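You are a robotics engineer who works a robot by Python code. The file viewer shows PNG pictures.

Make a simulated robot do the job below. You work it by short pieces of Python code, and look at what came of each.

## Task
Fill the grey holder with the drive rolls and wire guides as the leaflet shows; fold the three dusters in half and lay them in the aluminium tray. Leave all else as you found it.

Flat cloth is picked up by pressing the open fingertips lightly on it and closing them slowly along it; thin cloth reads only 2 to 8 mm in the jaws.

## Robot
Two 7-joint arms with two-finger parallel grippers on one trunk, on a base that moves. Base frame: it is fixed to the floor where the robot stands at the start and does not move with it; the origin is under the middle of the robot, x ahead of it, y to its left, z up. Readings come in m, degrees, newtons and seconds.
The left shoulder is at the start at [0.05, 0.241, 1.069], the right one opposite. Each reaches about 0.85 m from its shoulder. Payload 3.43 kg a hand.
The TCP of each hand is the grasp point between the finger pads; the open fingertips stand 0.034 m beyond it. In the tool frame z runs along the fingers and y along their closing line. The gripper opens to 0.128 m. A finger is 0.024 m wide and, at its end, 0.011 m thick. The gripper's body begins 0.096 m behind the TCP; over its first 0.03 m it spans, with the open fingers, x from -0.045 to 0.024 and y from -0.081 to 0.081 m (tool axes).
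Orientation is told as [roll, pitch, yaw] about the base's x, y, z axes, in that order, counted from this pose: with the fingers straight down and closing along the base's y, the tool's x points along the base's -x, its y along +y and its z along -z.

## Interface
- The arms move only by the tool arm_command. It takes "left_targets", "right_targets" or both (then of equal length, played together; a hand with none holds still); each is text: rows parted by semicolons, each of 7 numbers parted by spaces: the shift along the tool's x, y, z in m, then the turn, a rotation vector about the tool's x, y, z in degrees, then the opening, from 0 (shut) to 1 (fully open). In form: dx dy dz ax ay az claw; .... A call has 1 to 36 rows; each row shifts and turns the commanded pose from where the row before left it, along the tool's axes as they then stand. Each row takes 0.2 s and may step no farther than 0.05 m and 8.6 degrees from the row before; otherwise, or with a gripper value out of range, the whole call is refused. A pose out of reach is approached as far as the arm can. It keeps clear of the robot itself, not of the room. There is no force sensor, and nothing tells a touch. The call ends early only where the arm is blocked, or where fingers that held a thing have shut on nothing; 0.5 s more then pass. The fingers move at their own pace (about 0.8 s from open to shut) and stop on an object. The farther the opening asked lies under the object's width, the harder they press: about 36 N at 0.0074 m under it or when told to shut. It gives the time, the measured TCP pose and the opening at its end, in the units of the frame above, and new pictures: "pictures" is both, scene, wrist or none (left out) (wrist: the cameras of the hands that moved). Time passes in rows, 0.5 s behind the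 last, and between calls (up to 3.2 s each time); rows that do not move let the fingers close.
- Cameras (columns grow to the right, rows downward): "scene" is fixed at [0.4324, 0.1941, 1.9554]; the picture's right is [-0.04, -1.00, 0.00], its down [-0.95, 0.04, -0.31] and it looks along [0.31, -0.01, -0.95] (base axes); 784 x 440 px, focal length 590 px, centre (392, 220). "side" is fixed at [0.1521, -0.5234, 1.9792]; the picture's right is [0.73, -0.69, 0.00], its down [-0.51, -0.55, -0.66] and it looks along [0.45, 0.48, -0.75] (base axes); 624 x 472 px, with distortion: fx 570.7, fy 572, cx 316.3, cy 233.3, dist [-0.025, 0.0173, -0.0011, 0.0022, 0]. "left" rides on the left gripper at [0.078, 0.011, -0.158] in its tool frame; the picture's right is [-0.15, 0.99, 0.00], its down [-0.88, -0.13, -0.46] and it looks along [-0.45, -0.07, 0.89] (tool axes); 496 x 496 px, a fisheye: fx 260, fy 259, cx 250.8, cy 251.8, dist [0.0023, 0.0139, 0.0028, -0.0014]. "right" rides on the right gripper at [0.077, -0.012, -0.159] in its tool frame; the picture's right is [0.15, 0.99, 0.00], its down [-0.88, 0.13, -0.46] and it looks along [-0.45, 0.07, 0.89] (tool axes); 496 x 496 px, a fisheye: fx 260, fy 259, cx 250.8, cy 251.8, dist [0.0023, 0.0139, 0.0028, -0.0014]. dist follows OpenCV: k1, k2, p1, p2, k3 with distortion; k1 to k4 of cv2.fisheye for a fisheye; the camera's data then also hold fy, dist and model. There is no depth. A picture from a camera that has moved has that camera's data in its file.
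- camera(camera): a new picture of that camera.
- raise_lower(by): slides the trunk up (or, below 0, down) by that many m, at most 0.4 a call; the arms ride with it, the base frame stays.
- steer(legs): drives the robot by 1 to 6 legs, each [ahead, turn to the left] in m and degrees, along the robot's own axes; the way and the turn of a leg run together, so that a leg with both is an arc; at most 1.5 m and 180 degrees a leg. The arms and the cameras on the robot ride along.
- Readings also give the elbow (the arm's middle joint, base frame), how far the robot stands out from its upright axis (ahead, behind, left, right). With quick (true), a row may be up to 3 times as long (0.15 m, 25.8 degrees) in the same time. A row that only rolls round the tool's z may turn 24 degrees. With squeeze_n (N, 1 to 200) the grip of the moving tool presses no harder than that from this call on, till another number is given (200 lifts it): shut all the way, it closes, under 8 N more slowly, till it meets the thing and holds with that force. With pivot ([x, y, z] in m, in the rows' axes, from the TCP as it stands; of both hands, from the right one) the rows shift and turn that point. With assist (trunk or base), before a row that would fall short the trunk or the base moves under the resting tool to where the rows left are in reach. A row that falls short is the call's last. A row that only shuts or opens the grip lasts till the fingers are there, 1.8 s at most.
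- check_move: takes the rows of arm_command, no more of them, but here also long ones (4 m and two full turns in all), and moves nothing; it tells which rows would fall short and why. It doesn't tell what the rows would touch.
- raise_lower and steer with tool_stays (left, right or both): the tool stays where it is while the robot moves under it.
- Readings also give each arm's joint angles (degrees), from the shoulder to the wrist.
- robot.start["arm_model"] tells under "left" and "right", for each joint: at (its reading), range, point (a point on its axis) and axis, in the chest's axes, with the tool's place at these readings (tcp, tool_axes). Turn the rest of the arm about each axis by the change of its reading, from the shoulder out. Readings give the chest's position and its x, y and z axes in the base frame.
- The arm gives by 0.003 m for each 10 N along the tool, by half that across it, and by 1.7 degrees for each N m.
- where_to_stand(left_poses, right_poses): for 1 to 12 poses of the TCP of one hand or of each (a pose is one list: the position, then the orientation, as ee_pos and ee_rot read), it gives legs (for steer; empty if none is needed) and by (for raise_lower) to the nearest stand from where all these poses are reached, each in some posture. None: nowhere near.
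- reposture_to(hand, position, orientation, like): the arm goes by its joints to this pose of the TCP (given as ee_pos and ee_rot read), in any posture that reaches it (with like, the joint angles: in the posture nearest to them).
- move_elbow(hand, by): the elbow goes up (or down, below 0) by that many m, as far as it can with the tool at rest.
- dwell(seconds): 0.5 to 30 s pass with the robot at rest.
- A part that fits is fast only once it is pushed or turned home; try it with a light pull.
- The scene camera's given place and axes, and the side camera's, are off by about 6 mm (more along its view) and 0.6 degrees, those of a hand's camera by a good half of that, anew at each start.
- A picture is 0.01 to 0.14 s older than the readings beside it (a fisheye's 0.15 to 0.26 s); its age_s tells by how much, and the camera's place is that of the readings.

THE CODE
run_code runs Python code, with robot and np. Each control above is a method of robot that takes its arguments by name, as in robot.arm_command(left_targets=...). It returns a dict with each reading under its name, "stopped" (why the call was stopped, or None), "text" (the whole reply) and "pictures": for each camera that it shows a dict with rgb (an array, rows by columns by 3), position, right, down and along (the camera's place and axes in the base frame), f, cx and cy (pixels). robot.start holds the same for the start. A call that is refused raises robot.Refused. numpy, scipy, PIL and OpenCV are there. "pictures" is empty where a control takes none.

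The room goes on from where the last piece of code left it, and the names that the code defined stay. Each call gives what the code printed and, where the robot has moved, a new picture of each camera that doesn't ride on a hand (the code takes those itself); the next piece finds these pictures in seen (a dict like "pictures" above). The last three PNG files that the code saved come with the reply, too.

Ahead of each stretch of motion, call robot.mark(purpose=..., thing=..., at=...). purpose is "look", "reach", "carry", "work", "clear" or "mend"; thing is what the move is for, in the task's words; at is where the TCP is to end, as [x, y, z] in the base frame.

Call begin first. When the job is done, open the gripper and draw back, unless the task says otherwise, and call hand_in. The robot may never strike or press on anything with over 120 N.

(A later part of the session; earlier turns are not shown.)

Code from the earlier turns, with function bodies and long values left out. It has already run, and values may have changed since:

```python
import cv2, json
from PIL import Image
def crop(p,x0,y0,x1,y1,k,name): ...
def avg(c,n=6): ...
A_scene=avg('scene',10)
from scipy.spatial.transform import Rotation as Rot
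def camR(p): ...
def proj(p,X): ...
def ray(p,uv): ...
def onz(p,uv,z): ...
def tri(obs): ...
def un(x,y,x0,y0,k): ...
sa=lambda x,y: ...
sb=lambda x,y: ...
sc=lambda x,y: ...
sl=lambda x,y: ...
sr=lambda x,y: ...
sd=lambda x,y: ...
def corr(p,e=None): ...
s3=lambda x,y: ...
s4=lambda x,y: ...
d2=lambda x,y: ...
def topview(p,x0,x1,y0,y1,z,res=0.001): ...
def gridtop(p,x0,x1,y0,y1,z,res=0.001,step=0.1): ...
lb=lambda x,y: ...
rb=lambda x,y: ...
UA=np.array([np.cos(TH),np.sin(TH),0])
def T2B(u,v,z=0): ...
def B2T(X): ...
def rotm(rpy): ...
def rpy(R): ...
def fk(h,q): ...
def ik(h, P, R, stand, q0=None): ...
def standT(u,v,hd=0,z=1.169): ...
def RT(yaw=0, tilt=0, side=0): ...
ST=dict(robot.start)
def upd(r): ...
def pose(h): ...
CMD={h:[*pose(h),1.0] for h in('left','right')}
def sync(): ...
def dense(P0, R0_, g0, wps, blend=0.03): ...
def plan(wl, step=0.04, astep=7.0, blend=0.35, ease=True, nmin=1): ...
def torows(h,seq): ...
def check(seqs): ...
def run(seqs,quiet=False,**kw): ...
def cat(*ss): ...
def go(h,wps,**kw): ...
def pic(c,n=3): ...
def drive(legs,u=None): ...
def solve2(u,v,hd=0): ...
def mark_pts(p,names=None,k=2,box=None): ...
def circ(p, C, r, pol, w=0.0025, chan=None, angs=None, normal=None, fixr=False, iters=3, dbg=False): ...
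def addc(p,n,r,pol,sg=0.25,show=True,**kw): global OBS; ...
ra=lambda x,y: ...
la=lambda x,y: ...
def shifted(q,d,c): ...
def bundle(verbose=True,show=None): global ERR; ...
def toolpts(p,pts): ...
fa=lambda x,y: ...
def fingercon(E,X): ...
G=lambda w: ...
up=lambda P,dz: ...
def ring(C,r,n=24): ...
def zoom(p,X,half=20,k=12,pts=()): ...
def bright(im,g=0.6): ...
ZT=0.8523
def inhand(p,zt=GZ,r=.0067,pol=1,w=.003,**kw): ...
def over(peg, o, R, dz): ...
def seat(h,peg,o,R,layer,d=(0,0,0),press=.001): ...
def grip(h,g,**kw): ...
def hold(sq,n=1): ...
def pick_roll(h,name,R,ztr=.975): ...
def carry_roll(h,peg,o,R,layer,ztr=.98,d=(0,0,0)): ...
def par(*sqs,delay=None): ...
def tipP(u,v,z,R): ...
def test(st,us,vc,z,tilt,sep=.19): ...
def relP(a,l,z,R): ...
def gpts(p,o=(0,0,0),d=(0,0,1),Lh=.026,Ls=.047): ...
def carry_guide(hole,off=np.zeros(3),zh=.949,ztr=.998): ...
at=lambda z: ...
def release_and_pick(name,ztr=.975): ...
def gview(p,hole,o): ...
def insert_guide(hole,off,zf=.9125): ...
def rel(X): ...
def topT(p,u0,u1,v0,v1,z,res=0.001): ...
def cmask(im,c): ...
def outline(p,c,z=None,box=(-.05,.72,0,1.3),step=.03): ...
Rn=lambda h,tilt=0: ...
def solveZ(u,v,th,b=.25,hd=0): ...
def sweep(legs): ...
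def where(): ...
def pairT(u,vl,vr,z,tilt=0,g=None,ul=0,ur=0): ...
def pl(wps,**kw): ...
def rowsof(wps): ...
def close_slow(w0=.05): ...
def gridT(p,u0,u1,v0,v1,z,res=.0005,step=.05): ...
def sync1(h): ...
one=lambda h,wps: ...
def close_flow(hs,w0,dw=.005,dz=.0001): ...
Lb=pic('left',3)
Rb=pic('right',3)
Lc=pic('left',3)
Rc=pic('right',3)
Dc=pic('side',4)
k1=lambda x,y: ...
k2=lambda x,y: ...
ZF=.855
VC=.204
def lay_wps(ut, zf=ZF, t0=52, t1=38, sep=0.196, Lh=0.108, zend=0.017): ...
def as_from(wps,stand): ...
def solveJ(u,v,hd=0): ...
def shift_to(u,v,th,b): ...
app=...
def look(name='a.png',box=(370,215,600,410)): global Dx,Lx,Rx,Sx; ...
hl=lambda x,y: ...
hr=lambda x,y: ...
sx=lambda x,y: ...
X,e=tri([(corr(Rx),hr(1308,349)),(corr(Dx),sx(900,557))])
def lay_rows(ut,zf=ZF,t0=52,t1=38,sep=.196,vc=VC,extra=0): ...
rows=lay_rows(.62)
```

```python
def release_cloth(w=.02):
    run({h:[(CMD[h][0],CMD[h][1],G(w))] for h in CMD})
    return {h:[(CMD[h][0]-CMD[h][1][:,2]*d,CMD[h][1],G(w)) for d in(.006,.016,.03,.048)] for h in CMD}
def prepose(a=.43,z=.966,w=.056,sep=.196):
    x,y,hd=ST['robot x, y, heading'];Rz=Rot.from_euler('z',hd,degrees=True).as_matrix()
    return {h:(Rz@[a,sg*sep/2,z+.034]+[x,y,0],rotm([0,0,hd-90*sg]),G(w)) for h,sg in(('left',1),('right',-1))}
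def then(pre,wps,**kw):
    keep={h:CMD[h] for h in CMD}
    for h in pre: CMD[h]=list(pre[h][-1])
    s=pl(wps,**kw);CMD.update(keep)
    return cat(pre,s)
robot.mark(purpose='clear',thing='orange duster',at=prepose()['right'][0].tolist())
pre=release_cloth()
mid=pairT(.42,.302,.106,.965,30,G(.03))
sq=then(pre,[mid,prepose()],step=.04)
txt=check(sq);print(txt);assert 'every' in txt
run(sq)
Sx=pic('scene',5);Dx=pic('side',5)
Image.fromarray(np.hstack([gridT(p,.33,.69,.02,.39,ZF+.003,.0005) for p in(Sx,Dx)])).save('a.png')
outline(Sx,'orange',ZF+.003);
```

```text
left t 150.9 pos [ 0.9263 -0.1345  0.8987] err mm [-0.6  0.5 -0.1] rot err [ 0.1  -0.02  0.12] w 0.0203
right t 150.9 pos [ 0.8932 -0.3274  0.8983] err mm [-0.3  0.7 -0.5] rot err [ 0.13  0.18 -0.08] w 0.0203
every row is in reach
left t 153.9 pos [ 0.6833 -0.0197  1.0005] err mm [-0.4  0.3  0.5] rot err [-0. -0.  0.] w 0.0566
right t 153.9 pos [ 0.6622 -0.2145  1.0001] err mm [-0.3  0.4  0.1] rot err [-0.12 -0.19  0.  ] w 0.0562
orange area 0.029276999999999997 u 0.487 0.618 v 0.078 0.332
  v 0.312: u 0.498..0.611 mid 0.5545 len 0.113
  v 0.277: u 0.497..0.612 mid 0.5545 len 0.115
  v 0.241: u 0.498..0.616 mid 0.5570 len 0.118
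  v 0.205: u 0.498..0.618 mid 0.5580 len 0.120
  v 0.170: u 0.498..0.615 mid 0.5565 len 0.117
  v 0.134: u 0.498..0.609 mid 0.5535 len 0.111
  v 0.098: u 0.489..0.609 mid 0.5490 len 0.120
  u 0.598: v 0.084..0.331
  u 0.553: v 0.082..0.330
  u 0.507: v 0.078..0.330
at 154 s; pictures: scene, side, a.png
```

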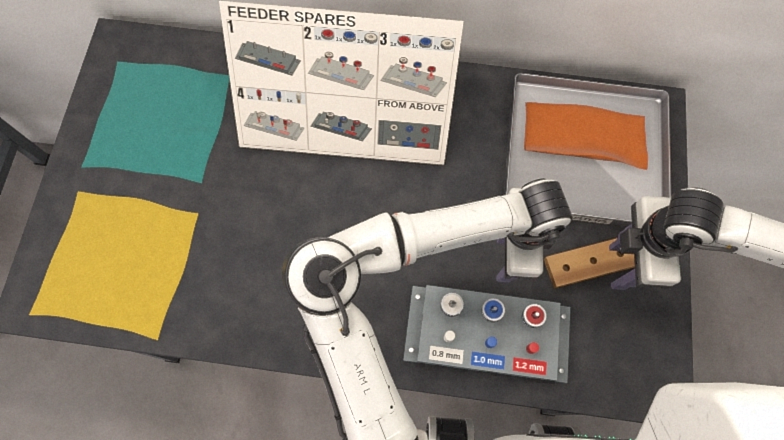

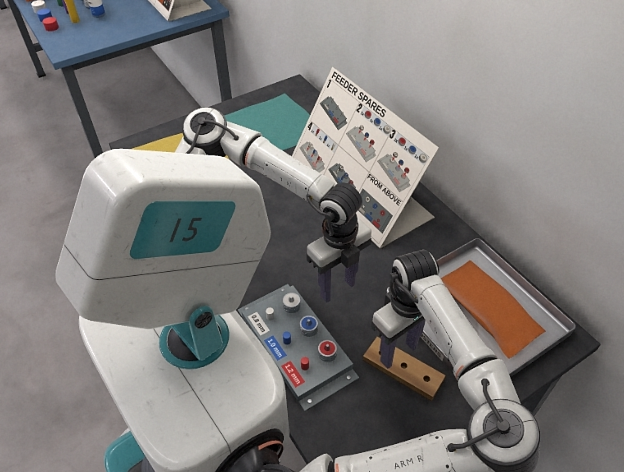

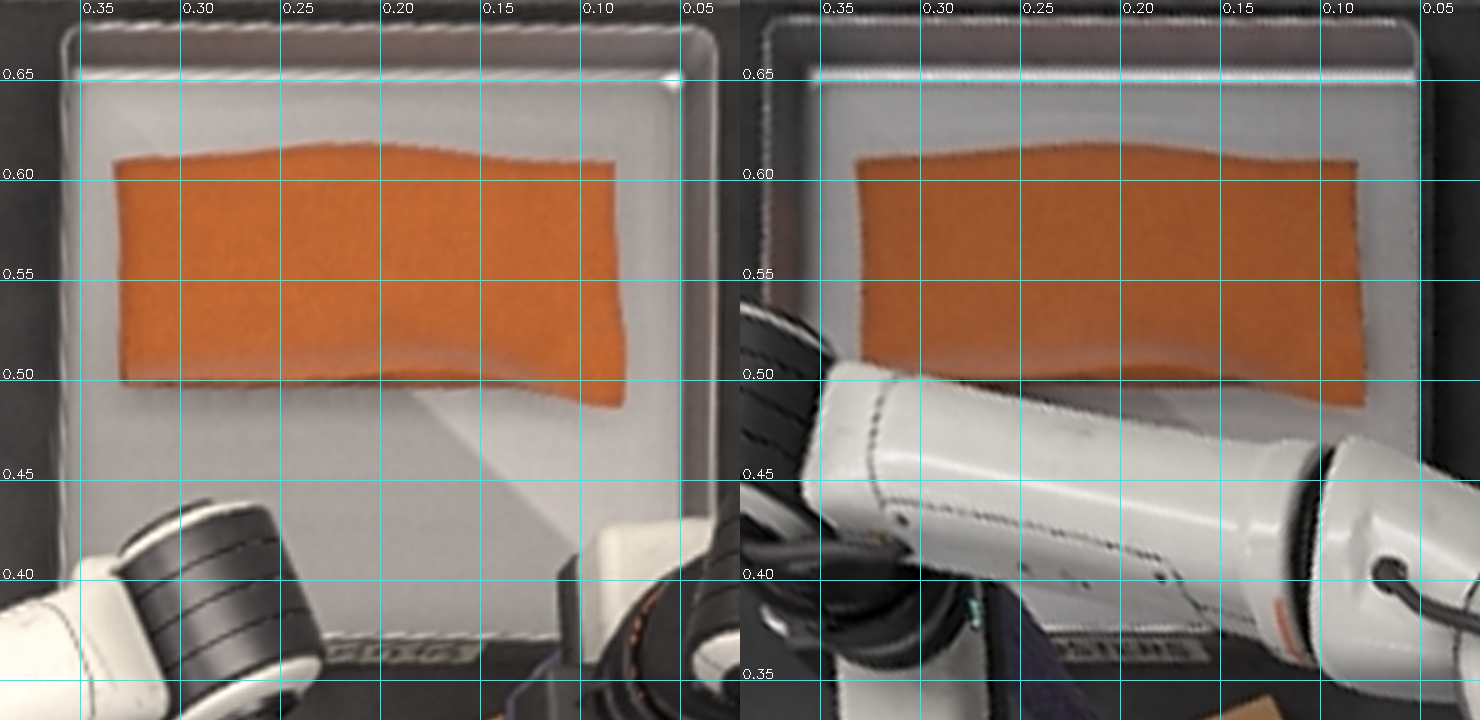

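```python
legs=solveZ(-.275,1.10,90,b=.15);print(np.round(legs,3).tolist(),sweep(legs))
robot.mark(purpose='reach',thing='yellow duster',at=T2B(.155,.993,1.0).tolist())
shift_to(-.275,1.10,90,.15)
La=pic('left',3);Ra=pic('right',3)
Image.fromarray(np.hstack([La['rgb'],Ra['rgb']])).save('a.png')
Image.fromarray(np.hstack([gridT(p,0,.32,.93,1.26,ZT+.001,.0006) for p in(La,A_scene,Ra)])).save('b.png')
outline(La,'yellow');outline(Ra,'yellow');
```

```text
[[-0.287, 86.38], [0.946, 0.0], [0.15, -90.0]] u -0.37..-0.23 v 0.06..1.10 hips to u=-0.066
[[-0.287, 86.38], [0.946, 0.0], [0.15, -90.0]] [[0.911, 0.0], [0.211, -92.62]] u -0.41..-0.27 v 0.18..1.10 hips to u=-0.133
None 167.1
base [-0.2728  1.0986] -0.17999999999999972 L [0.155  1.1962 1.    ] R [0.1545 1.0006 1.0002] chest z 1.169
yellow area 0.041401 u 0.041 0.295 v 0.992 1.229
  v 1.209: u 0.044..0.294 mid 0.1690 len 0.250
  v 1.177: u 0.046..0.293 mid 0.1695 len 0.247
  v 1.144: u 0.043..0.293 mid 0.1680 len 0.250
  v 1.111: u 0.093..0.295 mid 0.1940 len 0.202
  v 1.078: u 0.079..0.294 mid 0.1865 len 0.215
  v 1.045: u 0.064..0.214 mid 0.1390 len 0.150
  v 1.012: u 0.049..0.222 mid 0.1355 len 0.173
  u 0.275: v 1.071..1.212
  u 0.168: v 0.994..1.219
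  u 0.061: v 0.994..1.227
yellow area 0.042217 u 0.027 0.295 v 0.961 1.188
  v 1.168: u 0.047..0.212 mid 0.1295 len 0.165
  v 1.137: u 0.063..0.293 mid 0.1780 len 0.230
  v 1.106: u 0.078..0.295 mid 0.1865 len 0.217
  v 1.075: u 0.093..0.293 mid 0.1930 len 0.200
  v 1.044: u 0.037..0.288 mid 0.1625 len 0.251
  v 1.013: u 0.033..0.282 mid 0.1575 len 0.249
  v 0.981: u 0.027..0.280 mid 0.1535 len 0.253
  u 0.275: v 0.961..1.139
  u 0.161: v 0.962..1.187
  u 0.047: v 0.977..1.187
at 167 s; pictures: scene, side, a.png, b.png
```

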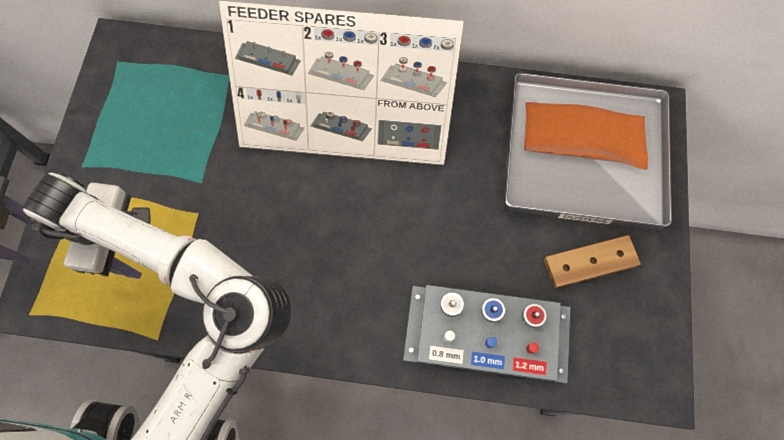

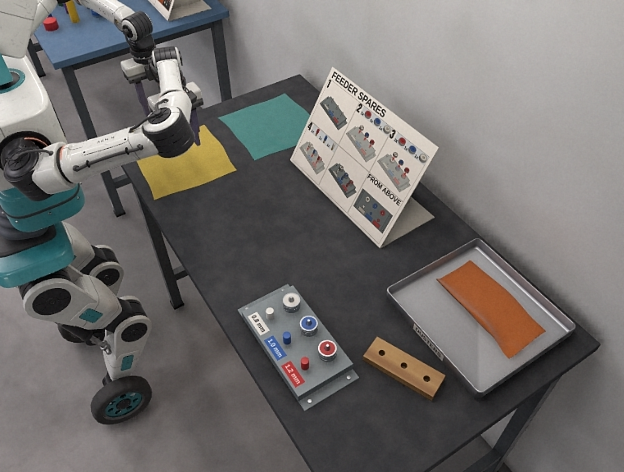

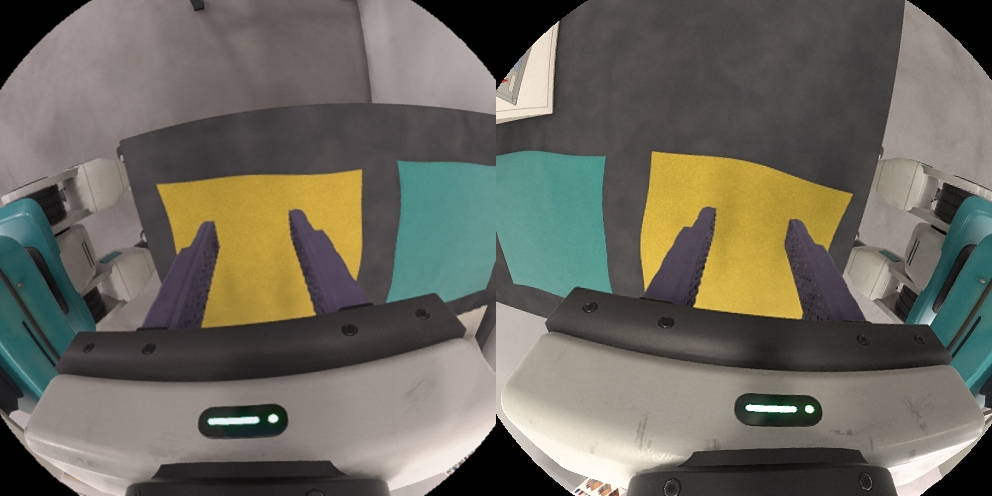

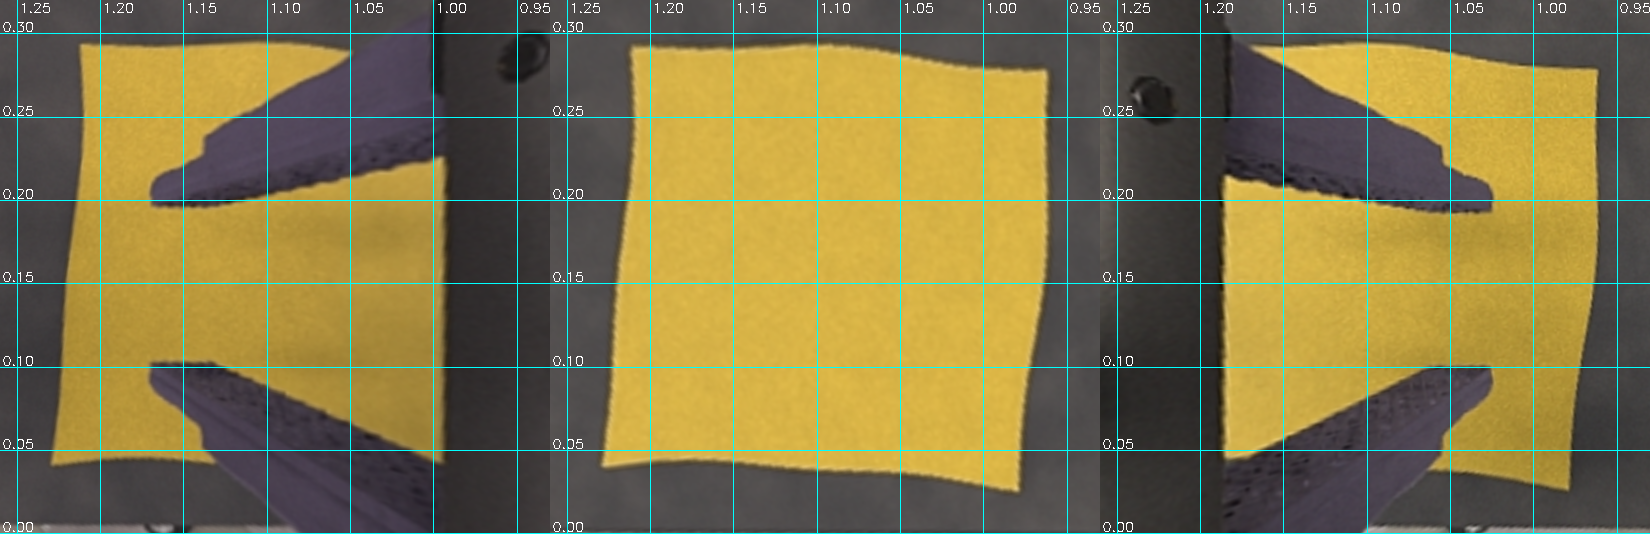

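```python
def pairP(pl_,pr_,z,g,yaw=None):
    if yaw is None: yaw=-np.degrees(np.arctan2(pl_[0]-pr_[0],pl_[1]-pr_[1]))
    RL_,RR_=RT(270+yaw),RT(-270+yaw)
    return {'left':(tipP(*pl_,z,RL_),RL_,g),'right':(tipP(*pr_,z,RR_),RR_,g)}
def pinch(pl_,pr_,thing,w=.054):
    g=G(w)
    sq=cat(pl([pairP(pl_,pr_,ZT+.06,g),pairP(pl_,pr_,ZT+.016,g)],step=.035),rowsof([pairP(pl_,pr_,ZT+.008,g)]))
    txt=check(cat(sq,rowsof([pairP(pl_,pr_,ZT-.004,g)])));assert 'every' in txt,txt
    robot.mark(purpose='reach',thing=thing,at=pairP(pl_,pr_,ZT,g)['right'][0].tolist())
    run(sq);sync()
    run(rowsof([pairP(pl_,pr_,ZT+dz,g) for dz in(.003,-.001,-.004)]))
    robot.mark(purpose='work',thing=thing,at=CMD['right'][0].tolist())
    close_flow(['left','right'],w)
def pinch_view(v0,v1,u0=0,u1=.32):
    global Lb,Rb
    Lb=pic('left',3);Rb=pic('right',3)
    Image.fromarray(np.hstack([gridT(p,u0,u1,v0,v1,ZT+.001,.0005) for p in(Lb,Rb)])).save('a.png')
    Image.fromarray(np.hstack([zoom(p,toolpts(p,[(0.02,0,.034)])[0],36,8) for p in(Lb,Rb)])).save('b.png')
PL,PR=(.169,1.189),(.155,.993)
pinch(PL,PR,'yellow duster')
pinch_view(.93,1.26)
```

```text
left t 168.7 pos [0.7617 0.7937 0.894 ] err mm [-0.1 -0.1 -0.3] rot err [ 0.15  0.17 -0.29] w 0.0534
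right t 168.7 pos [0.7148 0.6029 0.8938] err mm [ 0.2 -0.1 -0.5] rot err [0.22 0.05 0.01] w 0.0534
left t 169.5 pos [0.7619 0.7941 0.8856] err mm [0.1 0.3 3.3] rot err [ 0.19 -0.05  0.31] w 0.0534
right t 169.5 pos [0.7144 0.6034 0.8859] err mm [-0.2  0.4  3.6] rot err [-0.32 -0.02  0.01] w 0.0534
left t 174.7 pos [0.7616 0.7933 0.8856] err mm [-0.2 -0.5  4.2] rot err [ 0.12 -0.34  0.51] w 0.0023
right t 174.7 pos [0.7143 0.6036 0.8859] err mm [-0.3  0.6  4.5] rot err [-0.22 -0.05 -0.19] w 0.0023
at 175 s; pictures: scene, side, a.png, b.png
```

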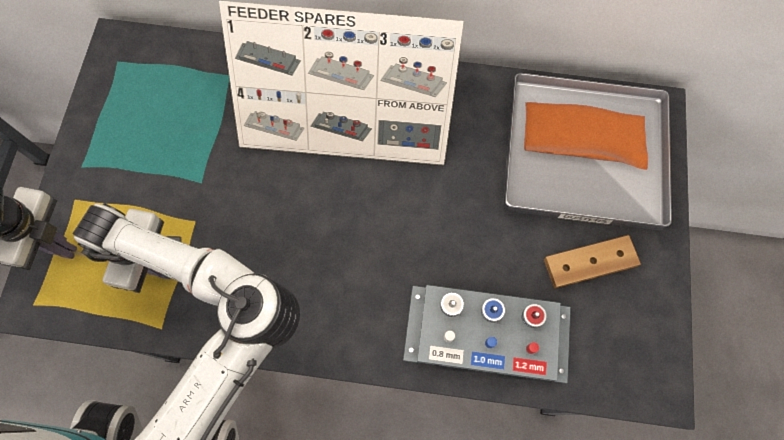

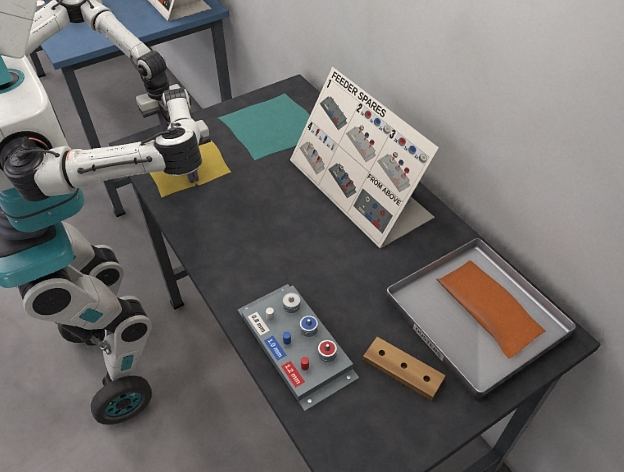

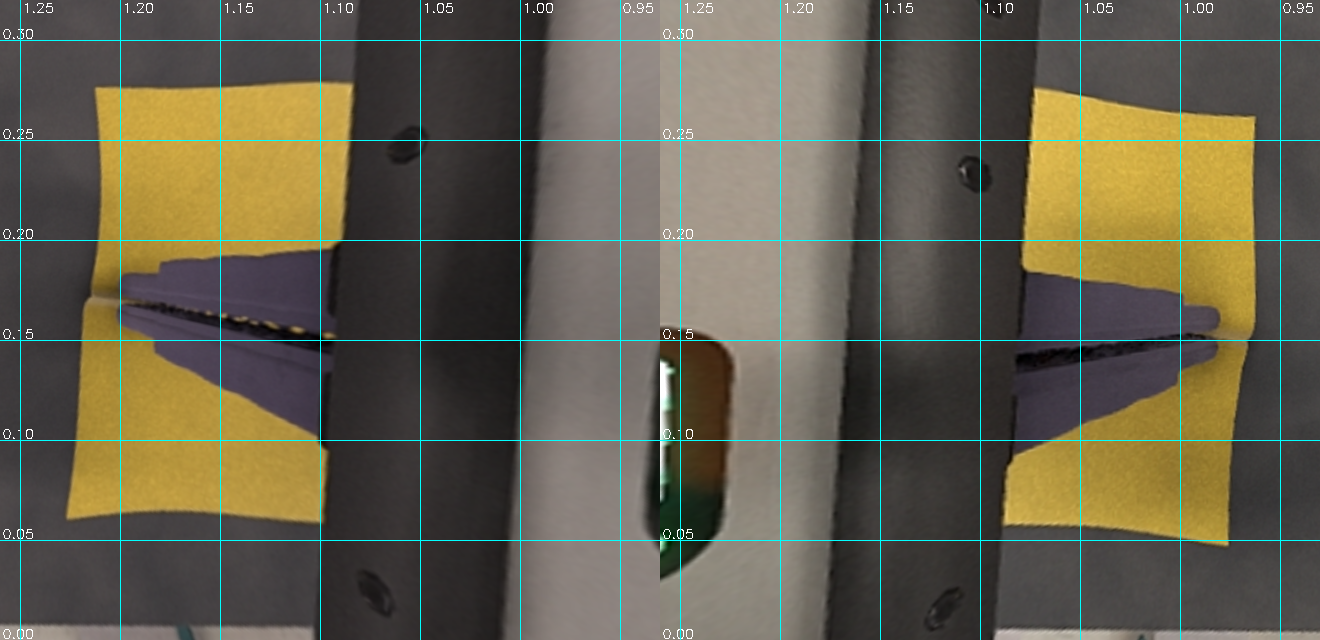

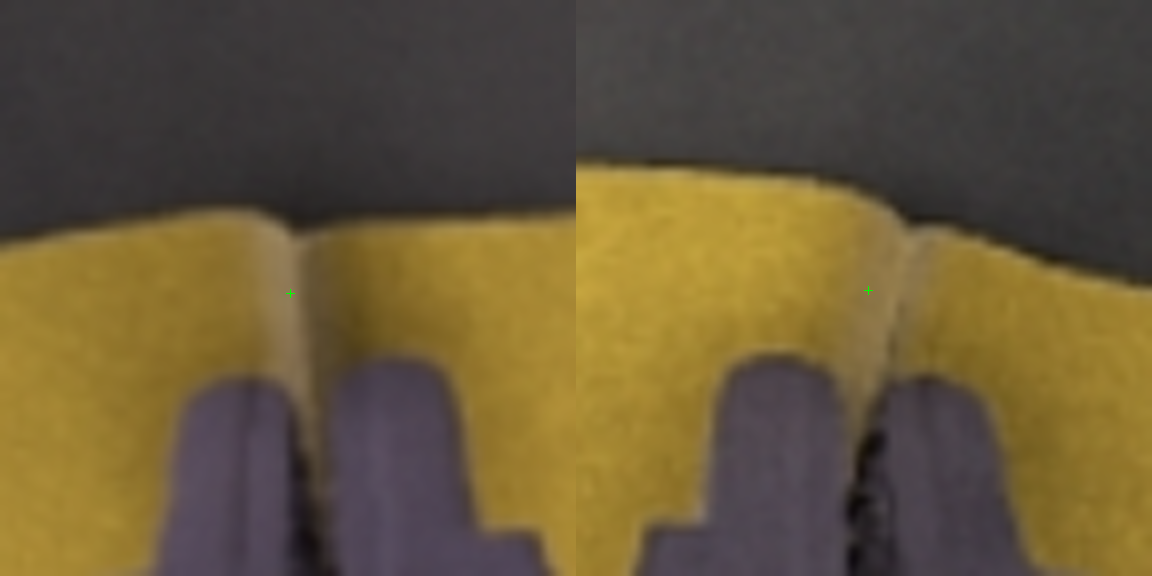

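```python
def lift_fold(pl_,pr_,thing):
    end=prepose(a=.44,z=ZT+.22,w=0,sep=np.hypot(pl_[0]-pr_[0],pl_[1]-pr_[1]))
    robot.mark(purpose='work',thing=thing,at=end['right'][0].tolist())
    pre=rowsof([pairP(pl_,pr_,ZT+dz,0) for dz in(.004,.016,.034,.057,.082,.107,.130)])
    sq=hold(then(pre,[end],step=.03),1)
    txt=check(sq);assert 'every' in txt,txt
    run(sq)
    global Lc,Rc,Dc
    Lc=pic('left',3);Rc=pic('right',3);Dc=pic('side',4)
    Image.fromarray(cv2.resize(np.hstack([Lc['rgb'][60:340,60:440],Rc['rgb'][60:340,60:440]]),None,fx=2,fy=2,interpolation=cv2.INTER_CUBIC)).save('a.png')
lift_fold(PL,PR,'yellow duster')
legs=solveZ(-.205,.225,-90,b=.24);print(np.round(legs,3).tolist(),sweep(legs))
```

```text
left t 177.7 pos [0.7612 0.8005 1.1067] err mm [-0.4  0.1  0.4] rot err [-0.18  0.13  0.2 ] w 0.0023
right t 177.7 pos [0.7269 0.6077 1.1065] err mm [-0.6  0.9  0.2] rot err [-0.18  0.13 -0.1 ] w 0.0023
[[-0.134, -89.82], [0.806, 0.0], [0.24, 90.0]] u -0.36..-0.20 v 0.22..1.18 hips to u=-0.077
at 178 s; pictures: scene, side, a.png
```

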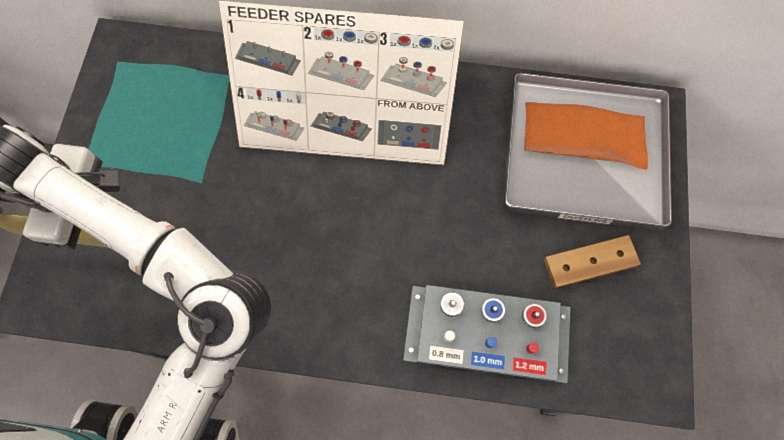

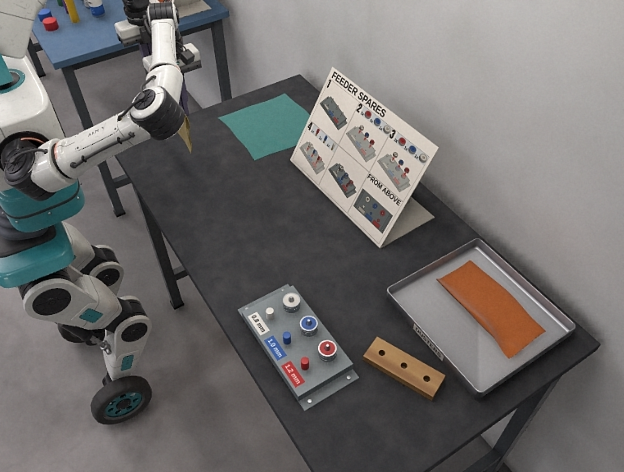

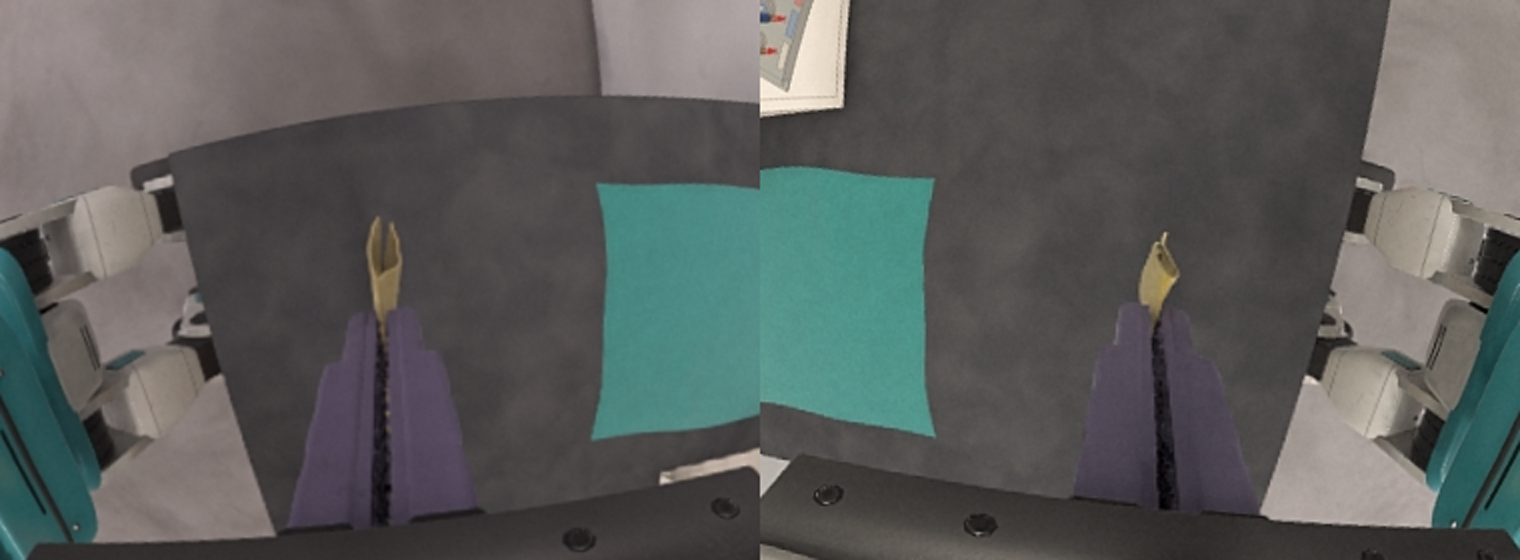

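```python
robot.mark(purpose='carry',thing='yellow duster',at=T2B(.23,.13,1.106).tolist())
shift_to(-.21,.225,-90,.24)
print(ST['left_gripper_width'],ST['right_gripper_width'])
def lay_all(ut,zs,zend,t0=48,t1=38,extra=-.009,sep=.196):
    vl,vr=VC+sep/2,VC-sep/2
    app=[pairT(ut-.06,vl,vr,zs+.185,t0*.85,0),pairT(ut,vl,vr,zs+.14,t0,0),pairT(ut,vl,vr,zs+.119,t0,0)]
    pts=[(-.007,.114),(-.019,.107),(-.033,.097),(-.047,.085),(-.061,.072),(-.074,.058),(-.086,.044),(-.096,.031),(-.104,.021),(-.109,.017)]
    n=len(pts)
    rows=[pairT(ut+du-extra*(i+1)/n,vl,vr,zs+dz+(zend-zs-.017)*(i+1)/n,t0+(t1-t0)*(i+1)/n,0) for i,(du,dz) in enumerate(pts)]
    return app,rows
app,rows=lay_all(.574,ZF+.005,ZF+.019)
print(check(cat(pl(app,step=.032),rowsof(rows))))
Lx=pic('left',3);Rx=pic('right',3)
Image.fromarray(cv2.resize(np.hstack([Lx['rgb'],Rx['rgb']]),None,fx=1.6,fy=1.6,interpolation=cv2.INTER_CUBIC)).save('a.png')
```

```text
[[-0.142, -89.82], [0.811, 0.0], [0.24, 90.0]] [[0.809, 0.0], [0.234, 90.08]] u -0.36..-0.21 v 0.23..1.07 hips to u=-0.080
None 191.4
base [-0.2106  0.2171] 1.2200000000000006 L [0.2258 0.3282 1.1064] R [0.2296 0.1331 1.1066] chest z 1.1683
0.0023 0.0023
every row is in reach
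at 192 s; pictures: scene, side, a.png
```

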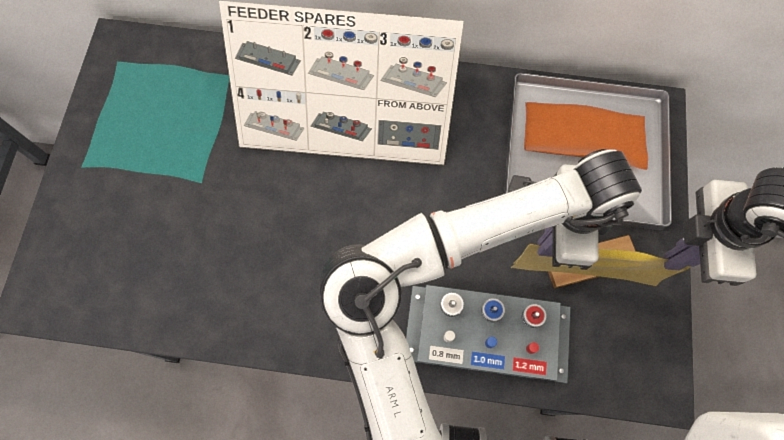

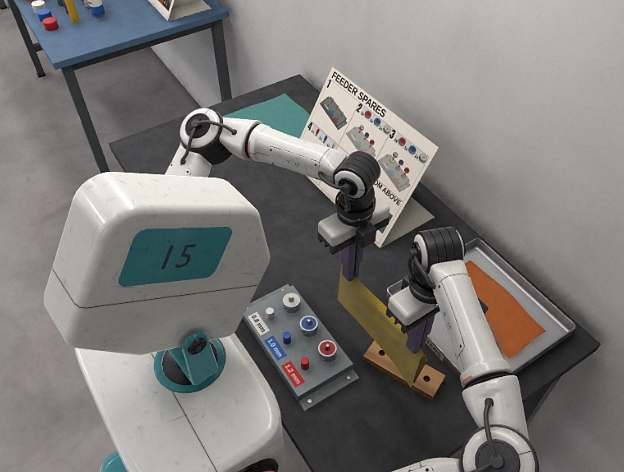

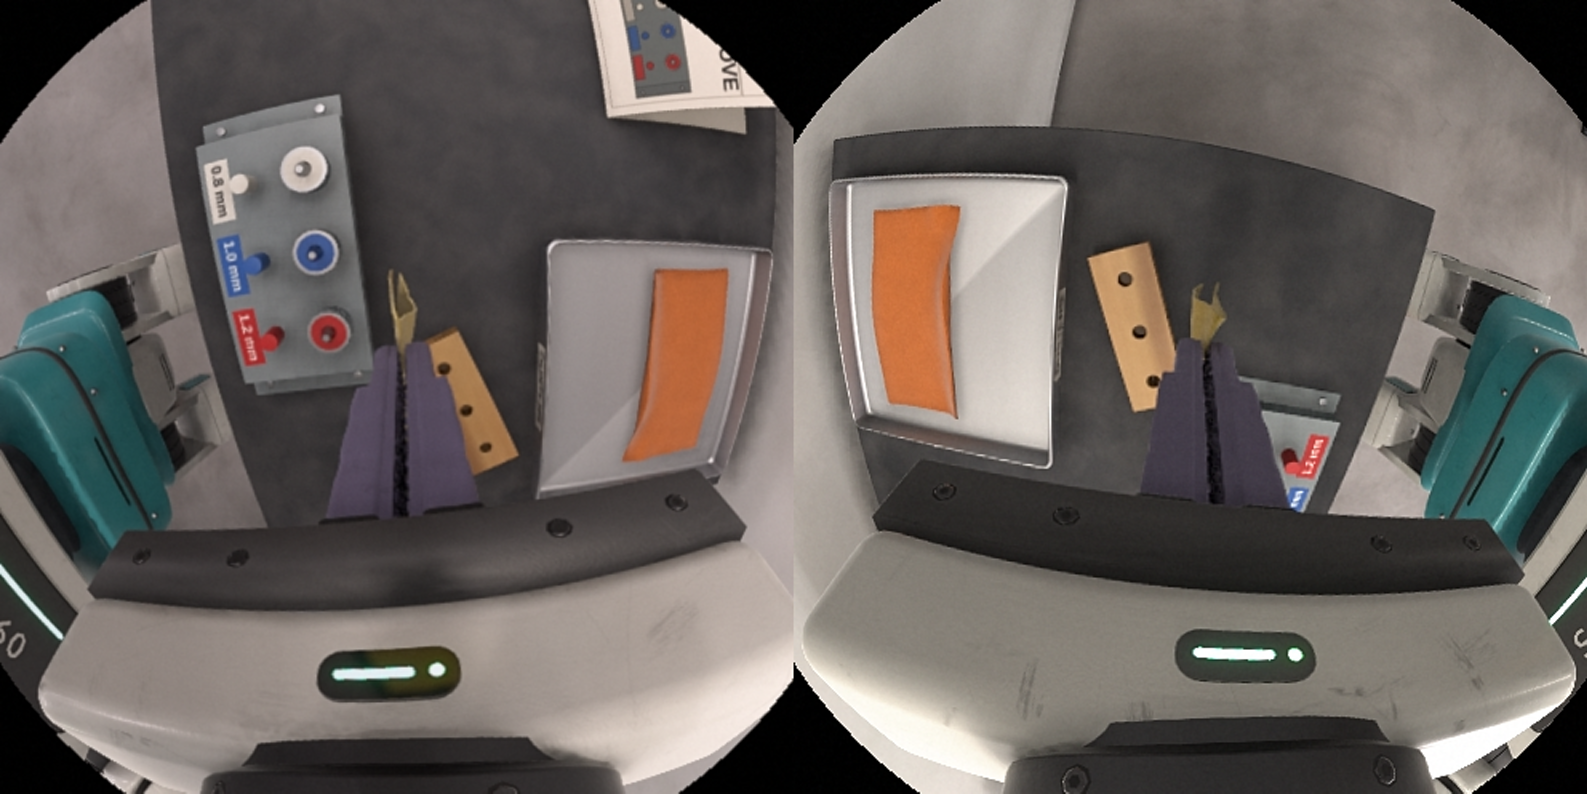

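```python
robot.mark(purpose='carry',thing='yellow duster',at=rows[-1]['right'][0].tolist())
run(hold(cat(hold(pl(app,step=.032),2),rowsof(rows)),1))
look()
```

```text
left t 197.4 pos [ 0.8901 -0.128   0.9006] err mm [-0.3  0.7 -0.2] rot err [ 0.02  0.1  -0.08] w 0.0023
right t 197.4 pos [ 0.8568 -0.3215  0.9001] err mm [-0.2  0.3 -0.7] rot err [0.15 0.28 0.02] w 0.0023
at 197 s; pictures: scene, side, a.png, b.png
```

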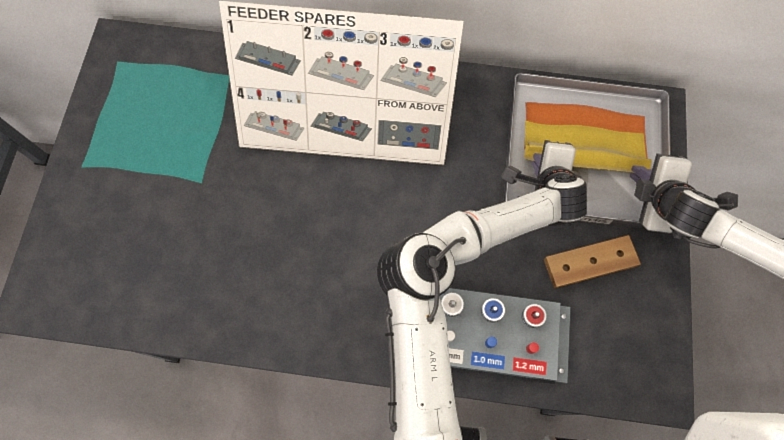

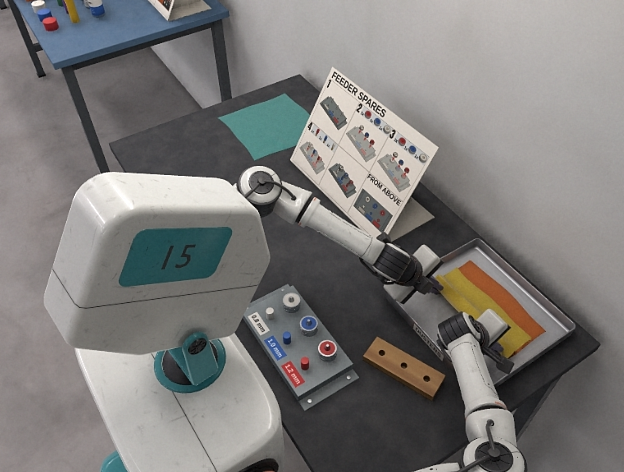

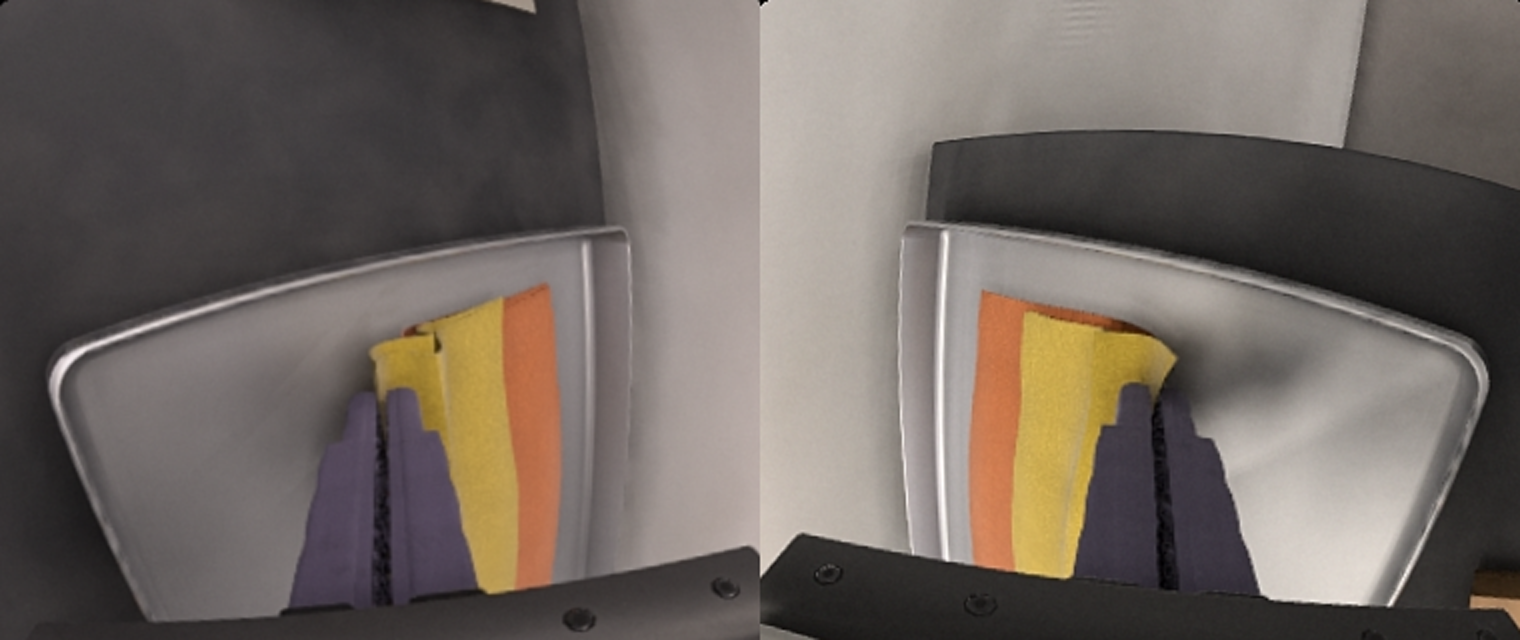

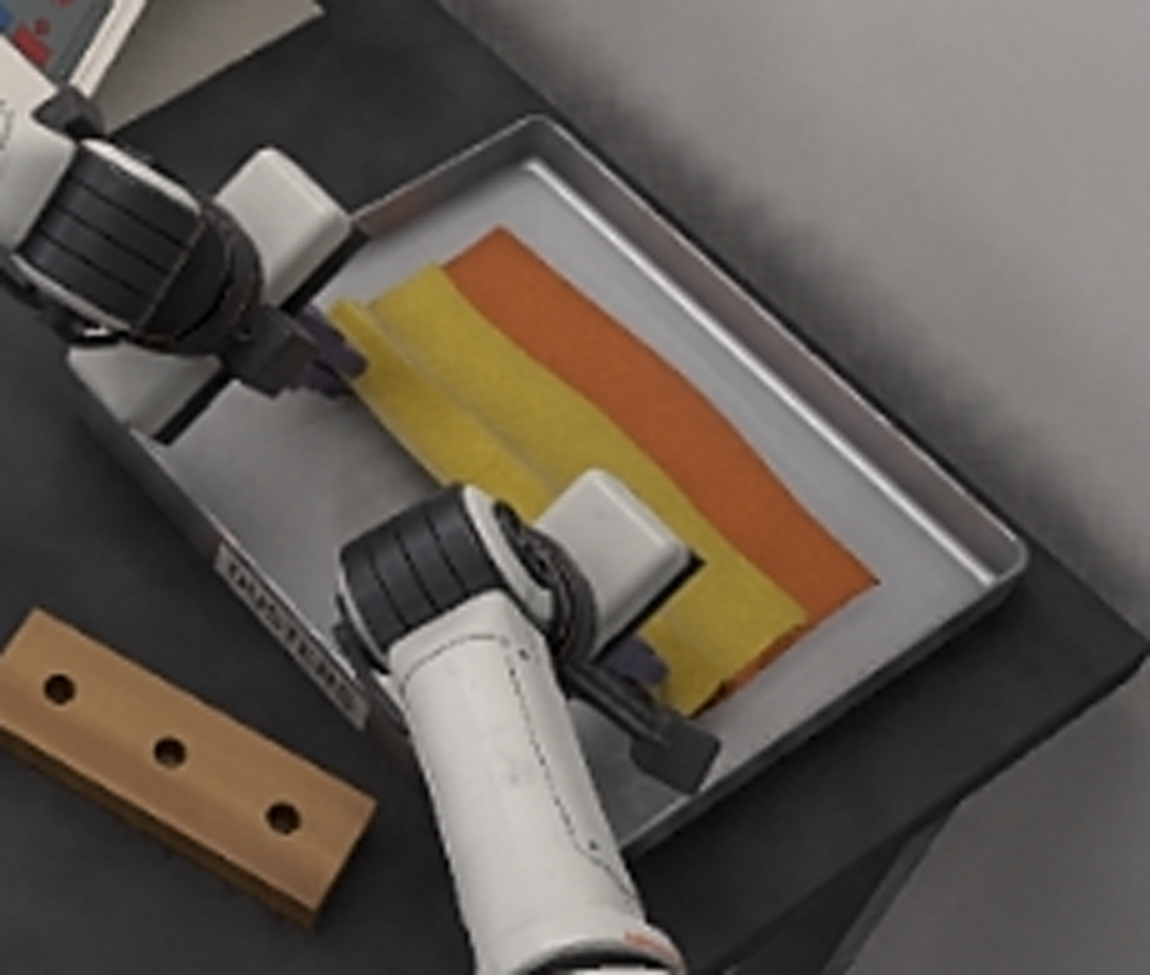

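```python
run(hold({h:[(CMD[h][0]-UA*d,CMD[h][1],0) for d in(.005,.011,.016)] for h in CMD},2))
look()
```

```text
left t 198.6 pos [ 0.8748 -0.1255  0.9011] err mm [0.1 0.5 0.3] rot err [ 0.02  0.1  -0.08] w 0.0023
right t 198.6 pos [ 0.8415 -0.3186  0.9013] err mm [0.3 0.5 0.5] rot err [0.03 0.2  0.02] w 0.0023
at 199 s; pictures: scene, side, a.png, b.png
```

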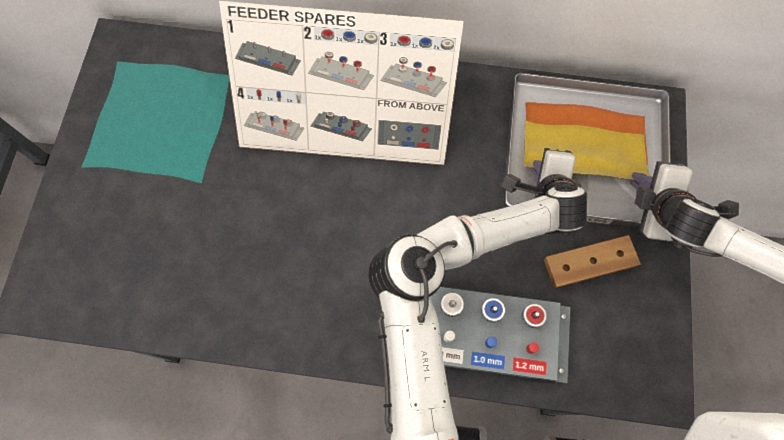

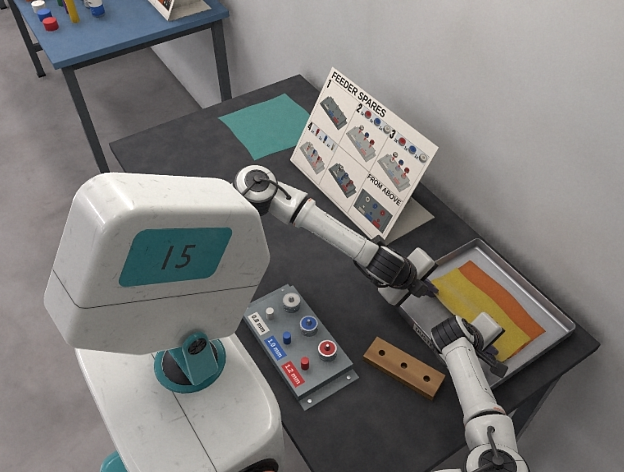

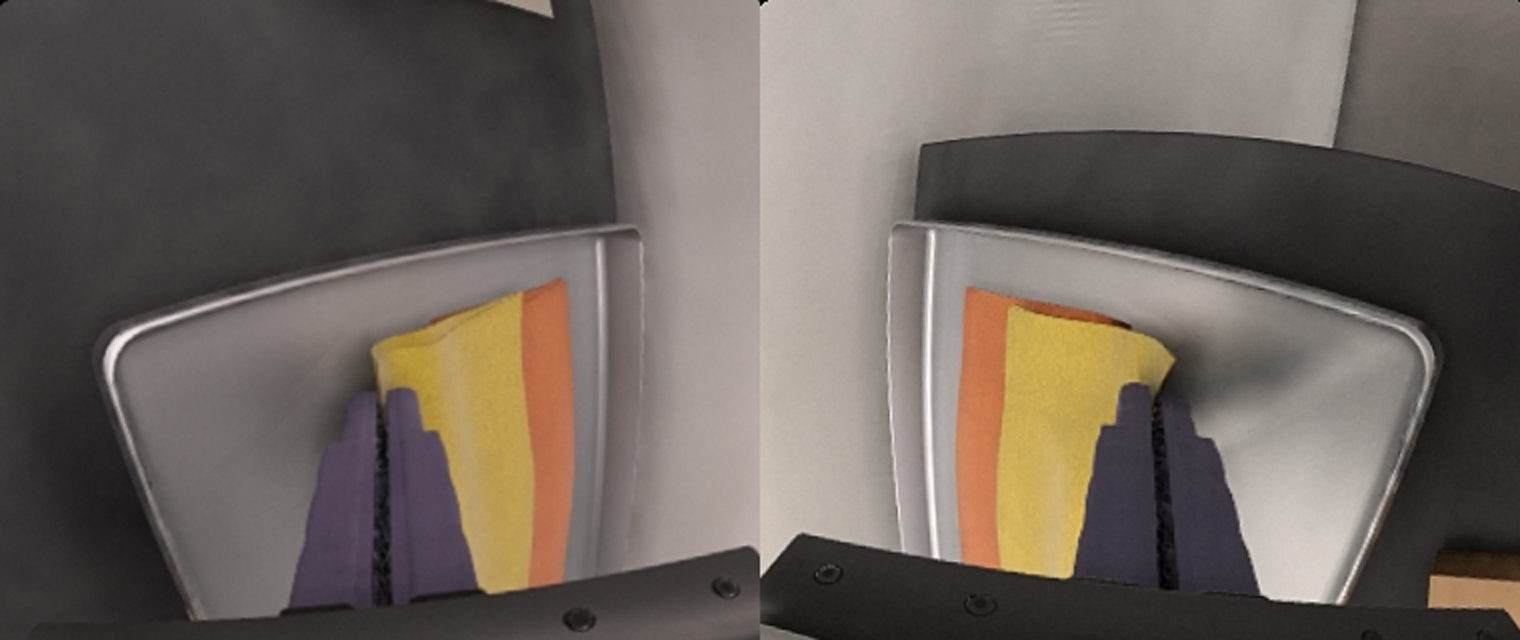

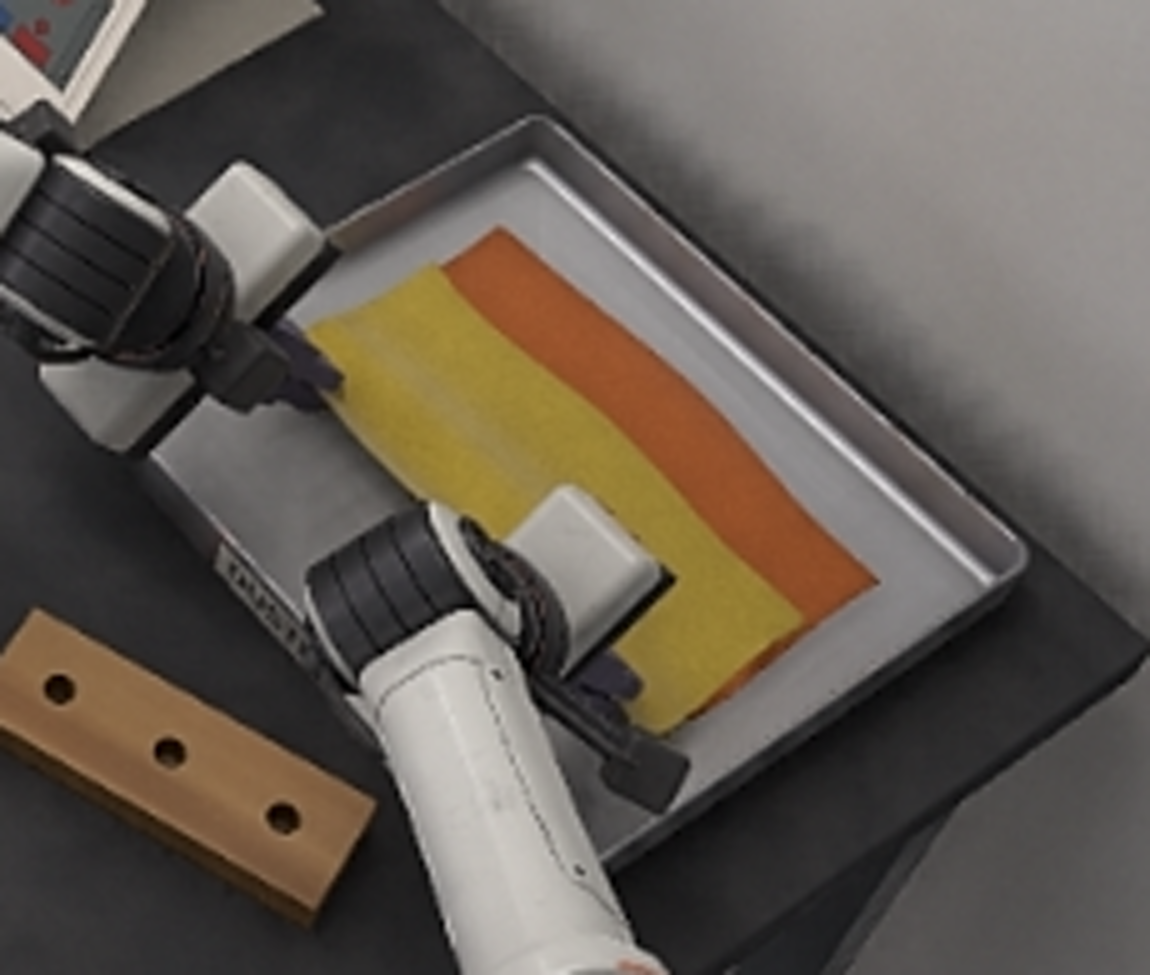

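```python
robot.mark(purpose='clear',thing='yellow duster',at=prepose()['right'][0].tolist())
pre=release_cloth()
mid=pairT(.385,.302,.106,.96,28,G(.03))
sq=then(pre,[mid,prepose(w=.054)],step=.04)
txt=check(sq);print(txt);assert 'every' in txt
run(sq)
Sx=pic('scene',5);Dx=pic('side',5)
Image.fromarray(np.hstack([gridT(p,.33,.69,.02,.39,ZF+.006,.0005) for p in(Sx,Dx)])).save('a.png')
outline(Sx,'green');
legs=solveZ(-.225,1.09,90,b=.2);print(np.round(legs,3).tolist(),sweep(legs))
for stn in[(-.225,1.09,0),(-.245,1.11,3),(-.245,1.07,-3)]:
    print(check(rowsof(as_from([pairP((.39,1.185),(.39,.993),z,.4) for z in(ZT+.05,ZT)],standT(*stn)))))
```

```text
left t 199.4 pos [ 0.8749 -0.1254  0.9011] err mm [0.2 0.6 0.3] rot err [ 0.02  0.1  -0.08] w 0.0203
right t 199.4 pos [ 0.8414 -0.3186  0.901 ] err mm [0.2 0.5 0.2] rot err [0.03 0.2  0.02] w 0.0203
every row is in reach
left t 202.2 pos [ 0.6618 -0.0666  1.0003] err mm [-0.2  0.   0.3] rot err [-0.11 -0.08  0.3 ] w 0.0542
right t 202.2 pos [ 0.6329 -0.2599  1.0004] err mm [0.2 0.5 0.4] rot err [ 0.02  0.1  -0.2 ] w 0.0542
green area 0.062733 u 0.342 0.602 v 0.96 1.219
  v 1.199: u 0.347..0.596 mid 0.4715 len 0.249
  v 1.163: u 0.351..0.597 mid 0.4740 len 0.246
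  v 1.126: u 0.349..0.600 mid 0.4745 len 0.251
  v 1.090: u 0.348..0.601 mid 0.4745 len 0.253
  v 1.053: u 0.349..0.599 mid 0.4740 len 0.250
  v 1.017: u 0.347..0.593 mid 0.4700 len 0.246
  v 0.980: u 0.343..0.593 mid 0.4680 len 0.250
  u 0.582: v 0.967..1.214
  u 0.472: v 0.961..1.216
  u 0.362: v 0.970..1.218
[[-0.225, 88.78], [0.891, 0.0], [0.2, -90.0]] u -0.35..-0.22 v 0.07..1.09 hips to u=-0.075
every row is in reach
left hand would fall short: row 1, 2 (row 1: the arm is stretched; short by 0.011 m and 0.0 degrees; no clear posture reaches the last pose from here; it does with the base 0.1 m ahead and 0.0 to the left; it does with the tool turned by [-3.0, -15.0, 0.0] degrees about the base axes; with assist the robot looks for a place from which the rows are in reach)
right hand would fall short: row 1, 2 (row 1: the arm is stretched; short by 0.01 m and 0.0 degrees; no clear posture reaches the last pose from here; it does with the base 0.1 m ahead and 0.0 to the left; it does with the tool turned by [-1.0, -15.0, 0.0] degrees about the base axes; with assist the robot looks for a place from which the rows are in reach)
at 202 s; pictures: scene, side, a.png
```

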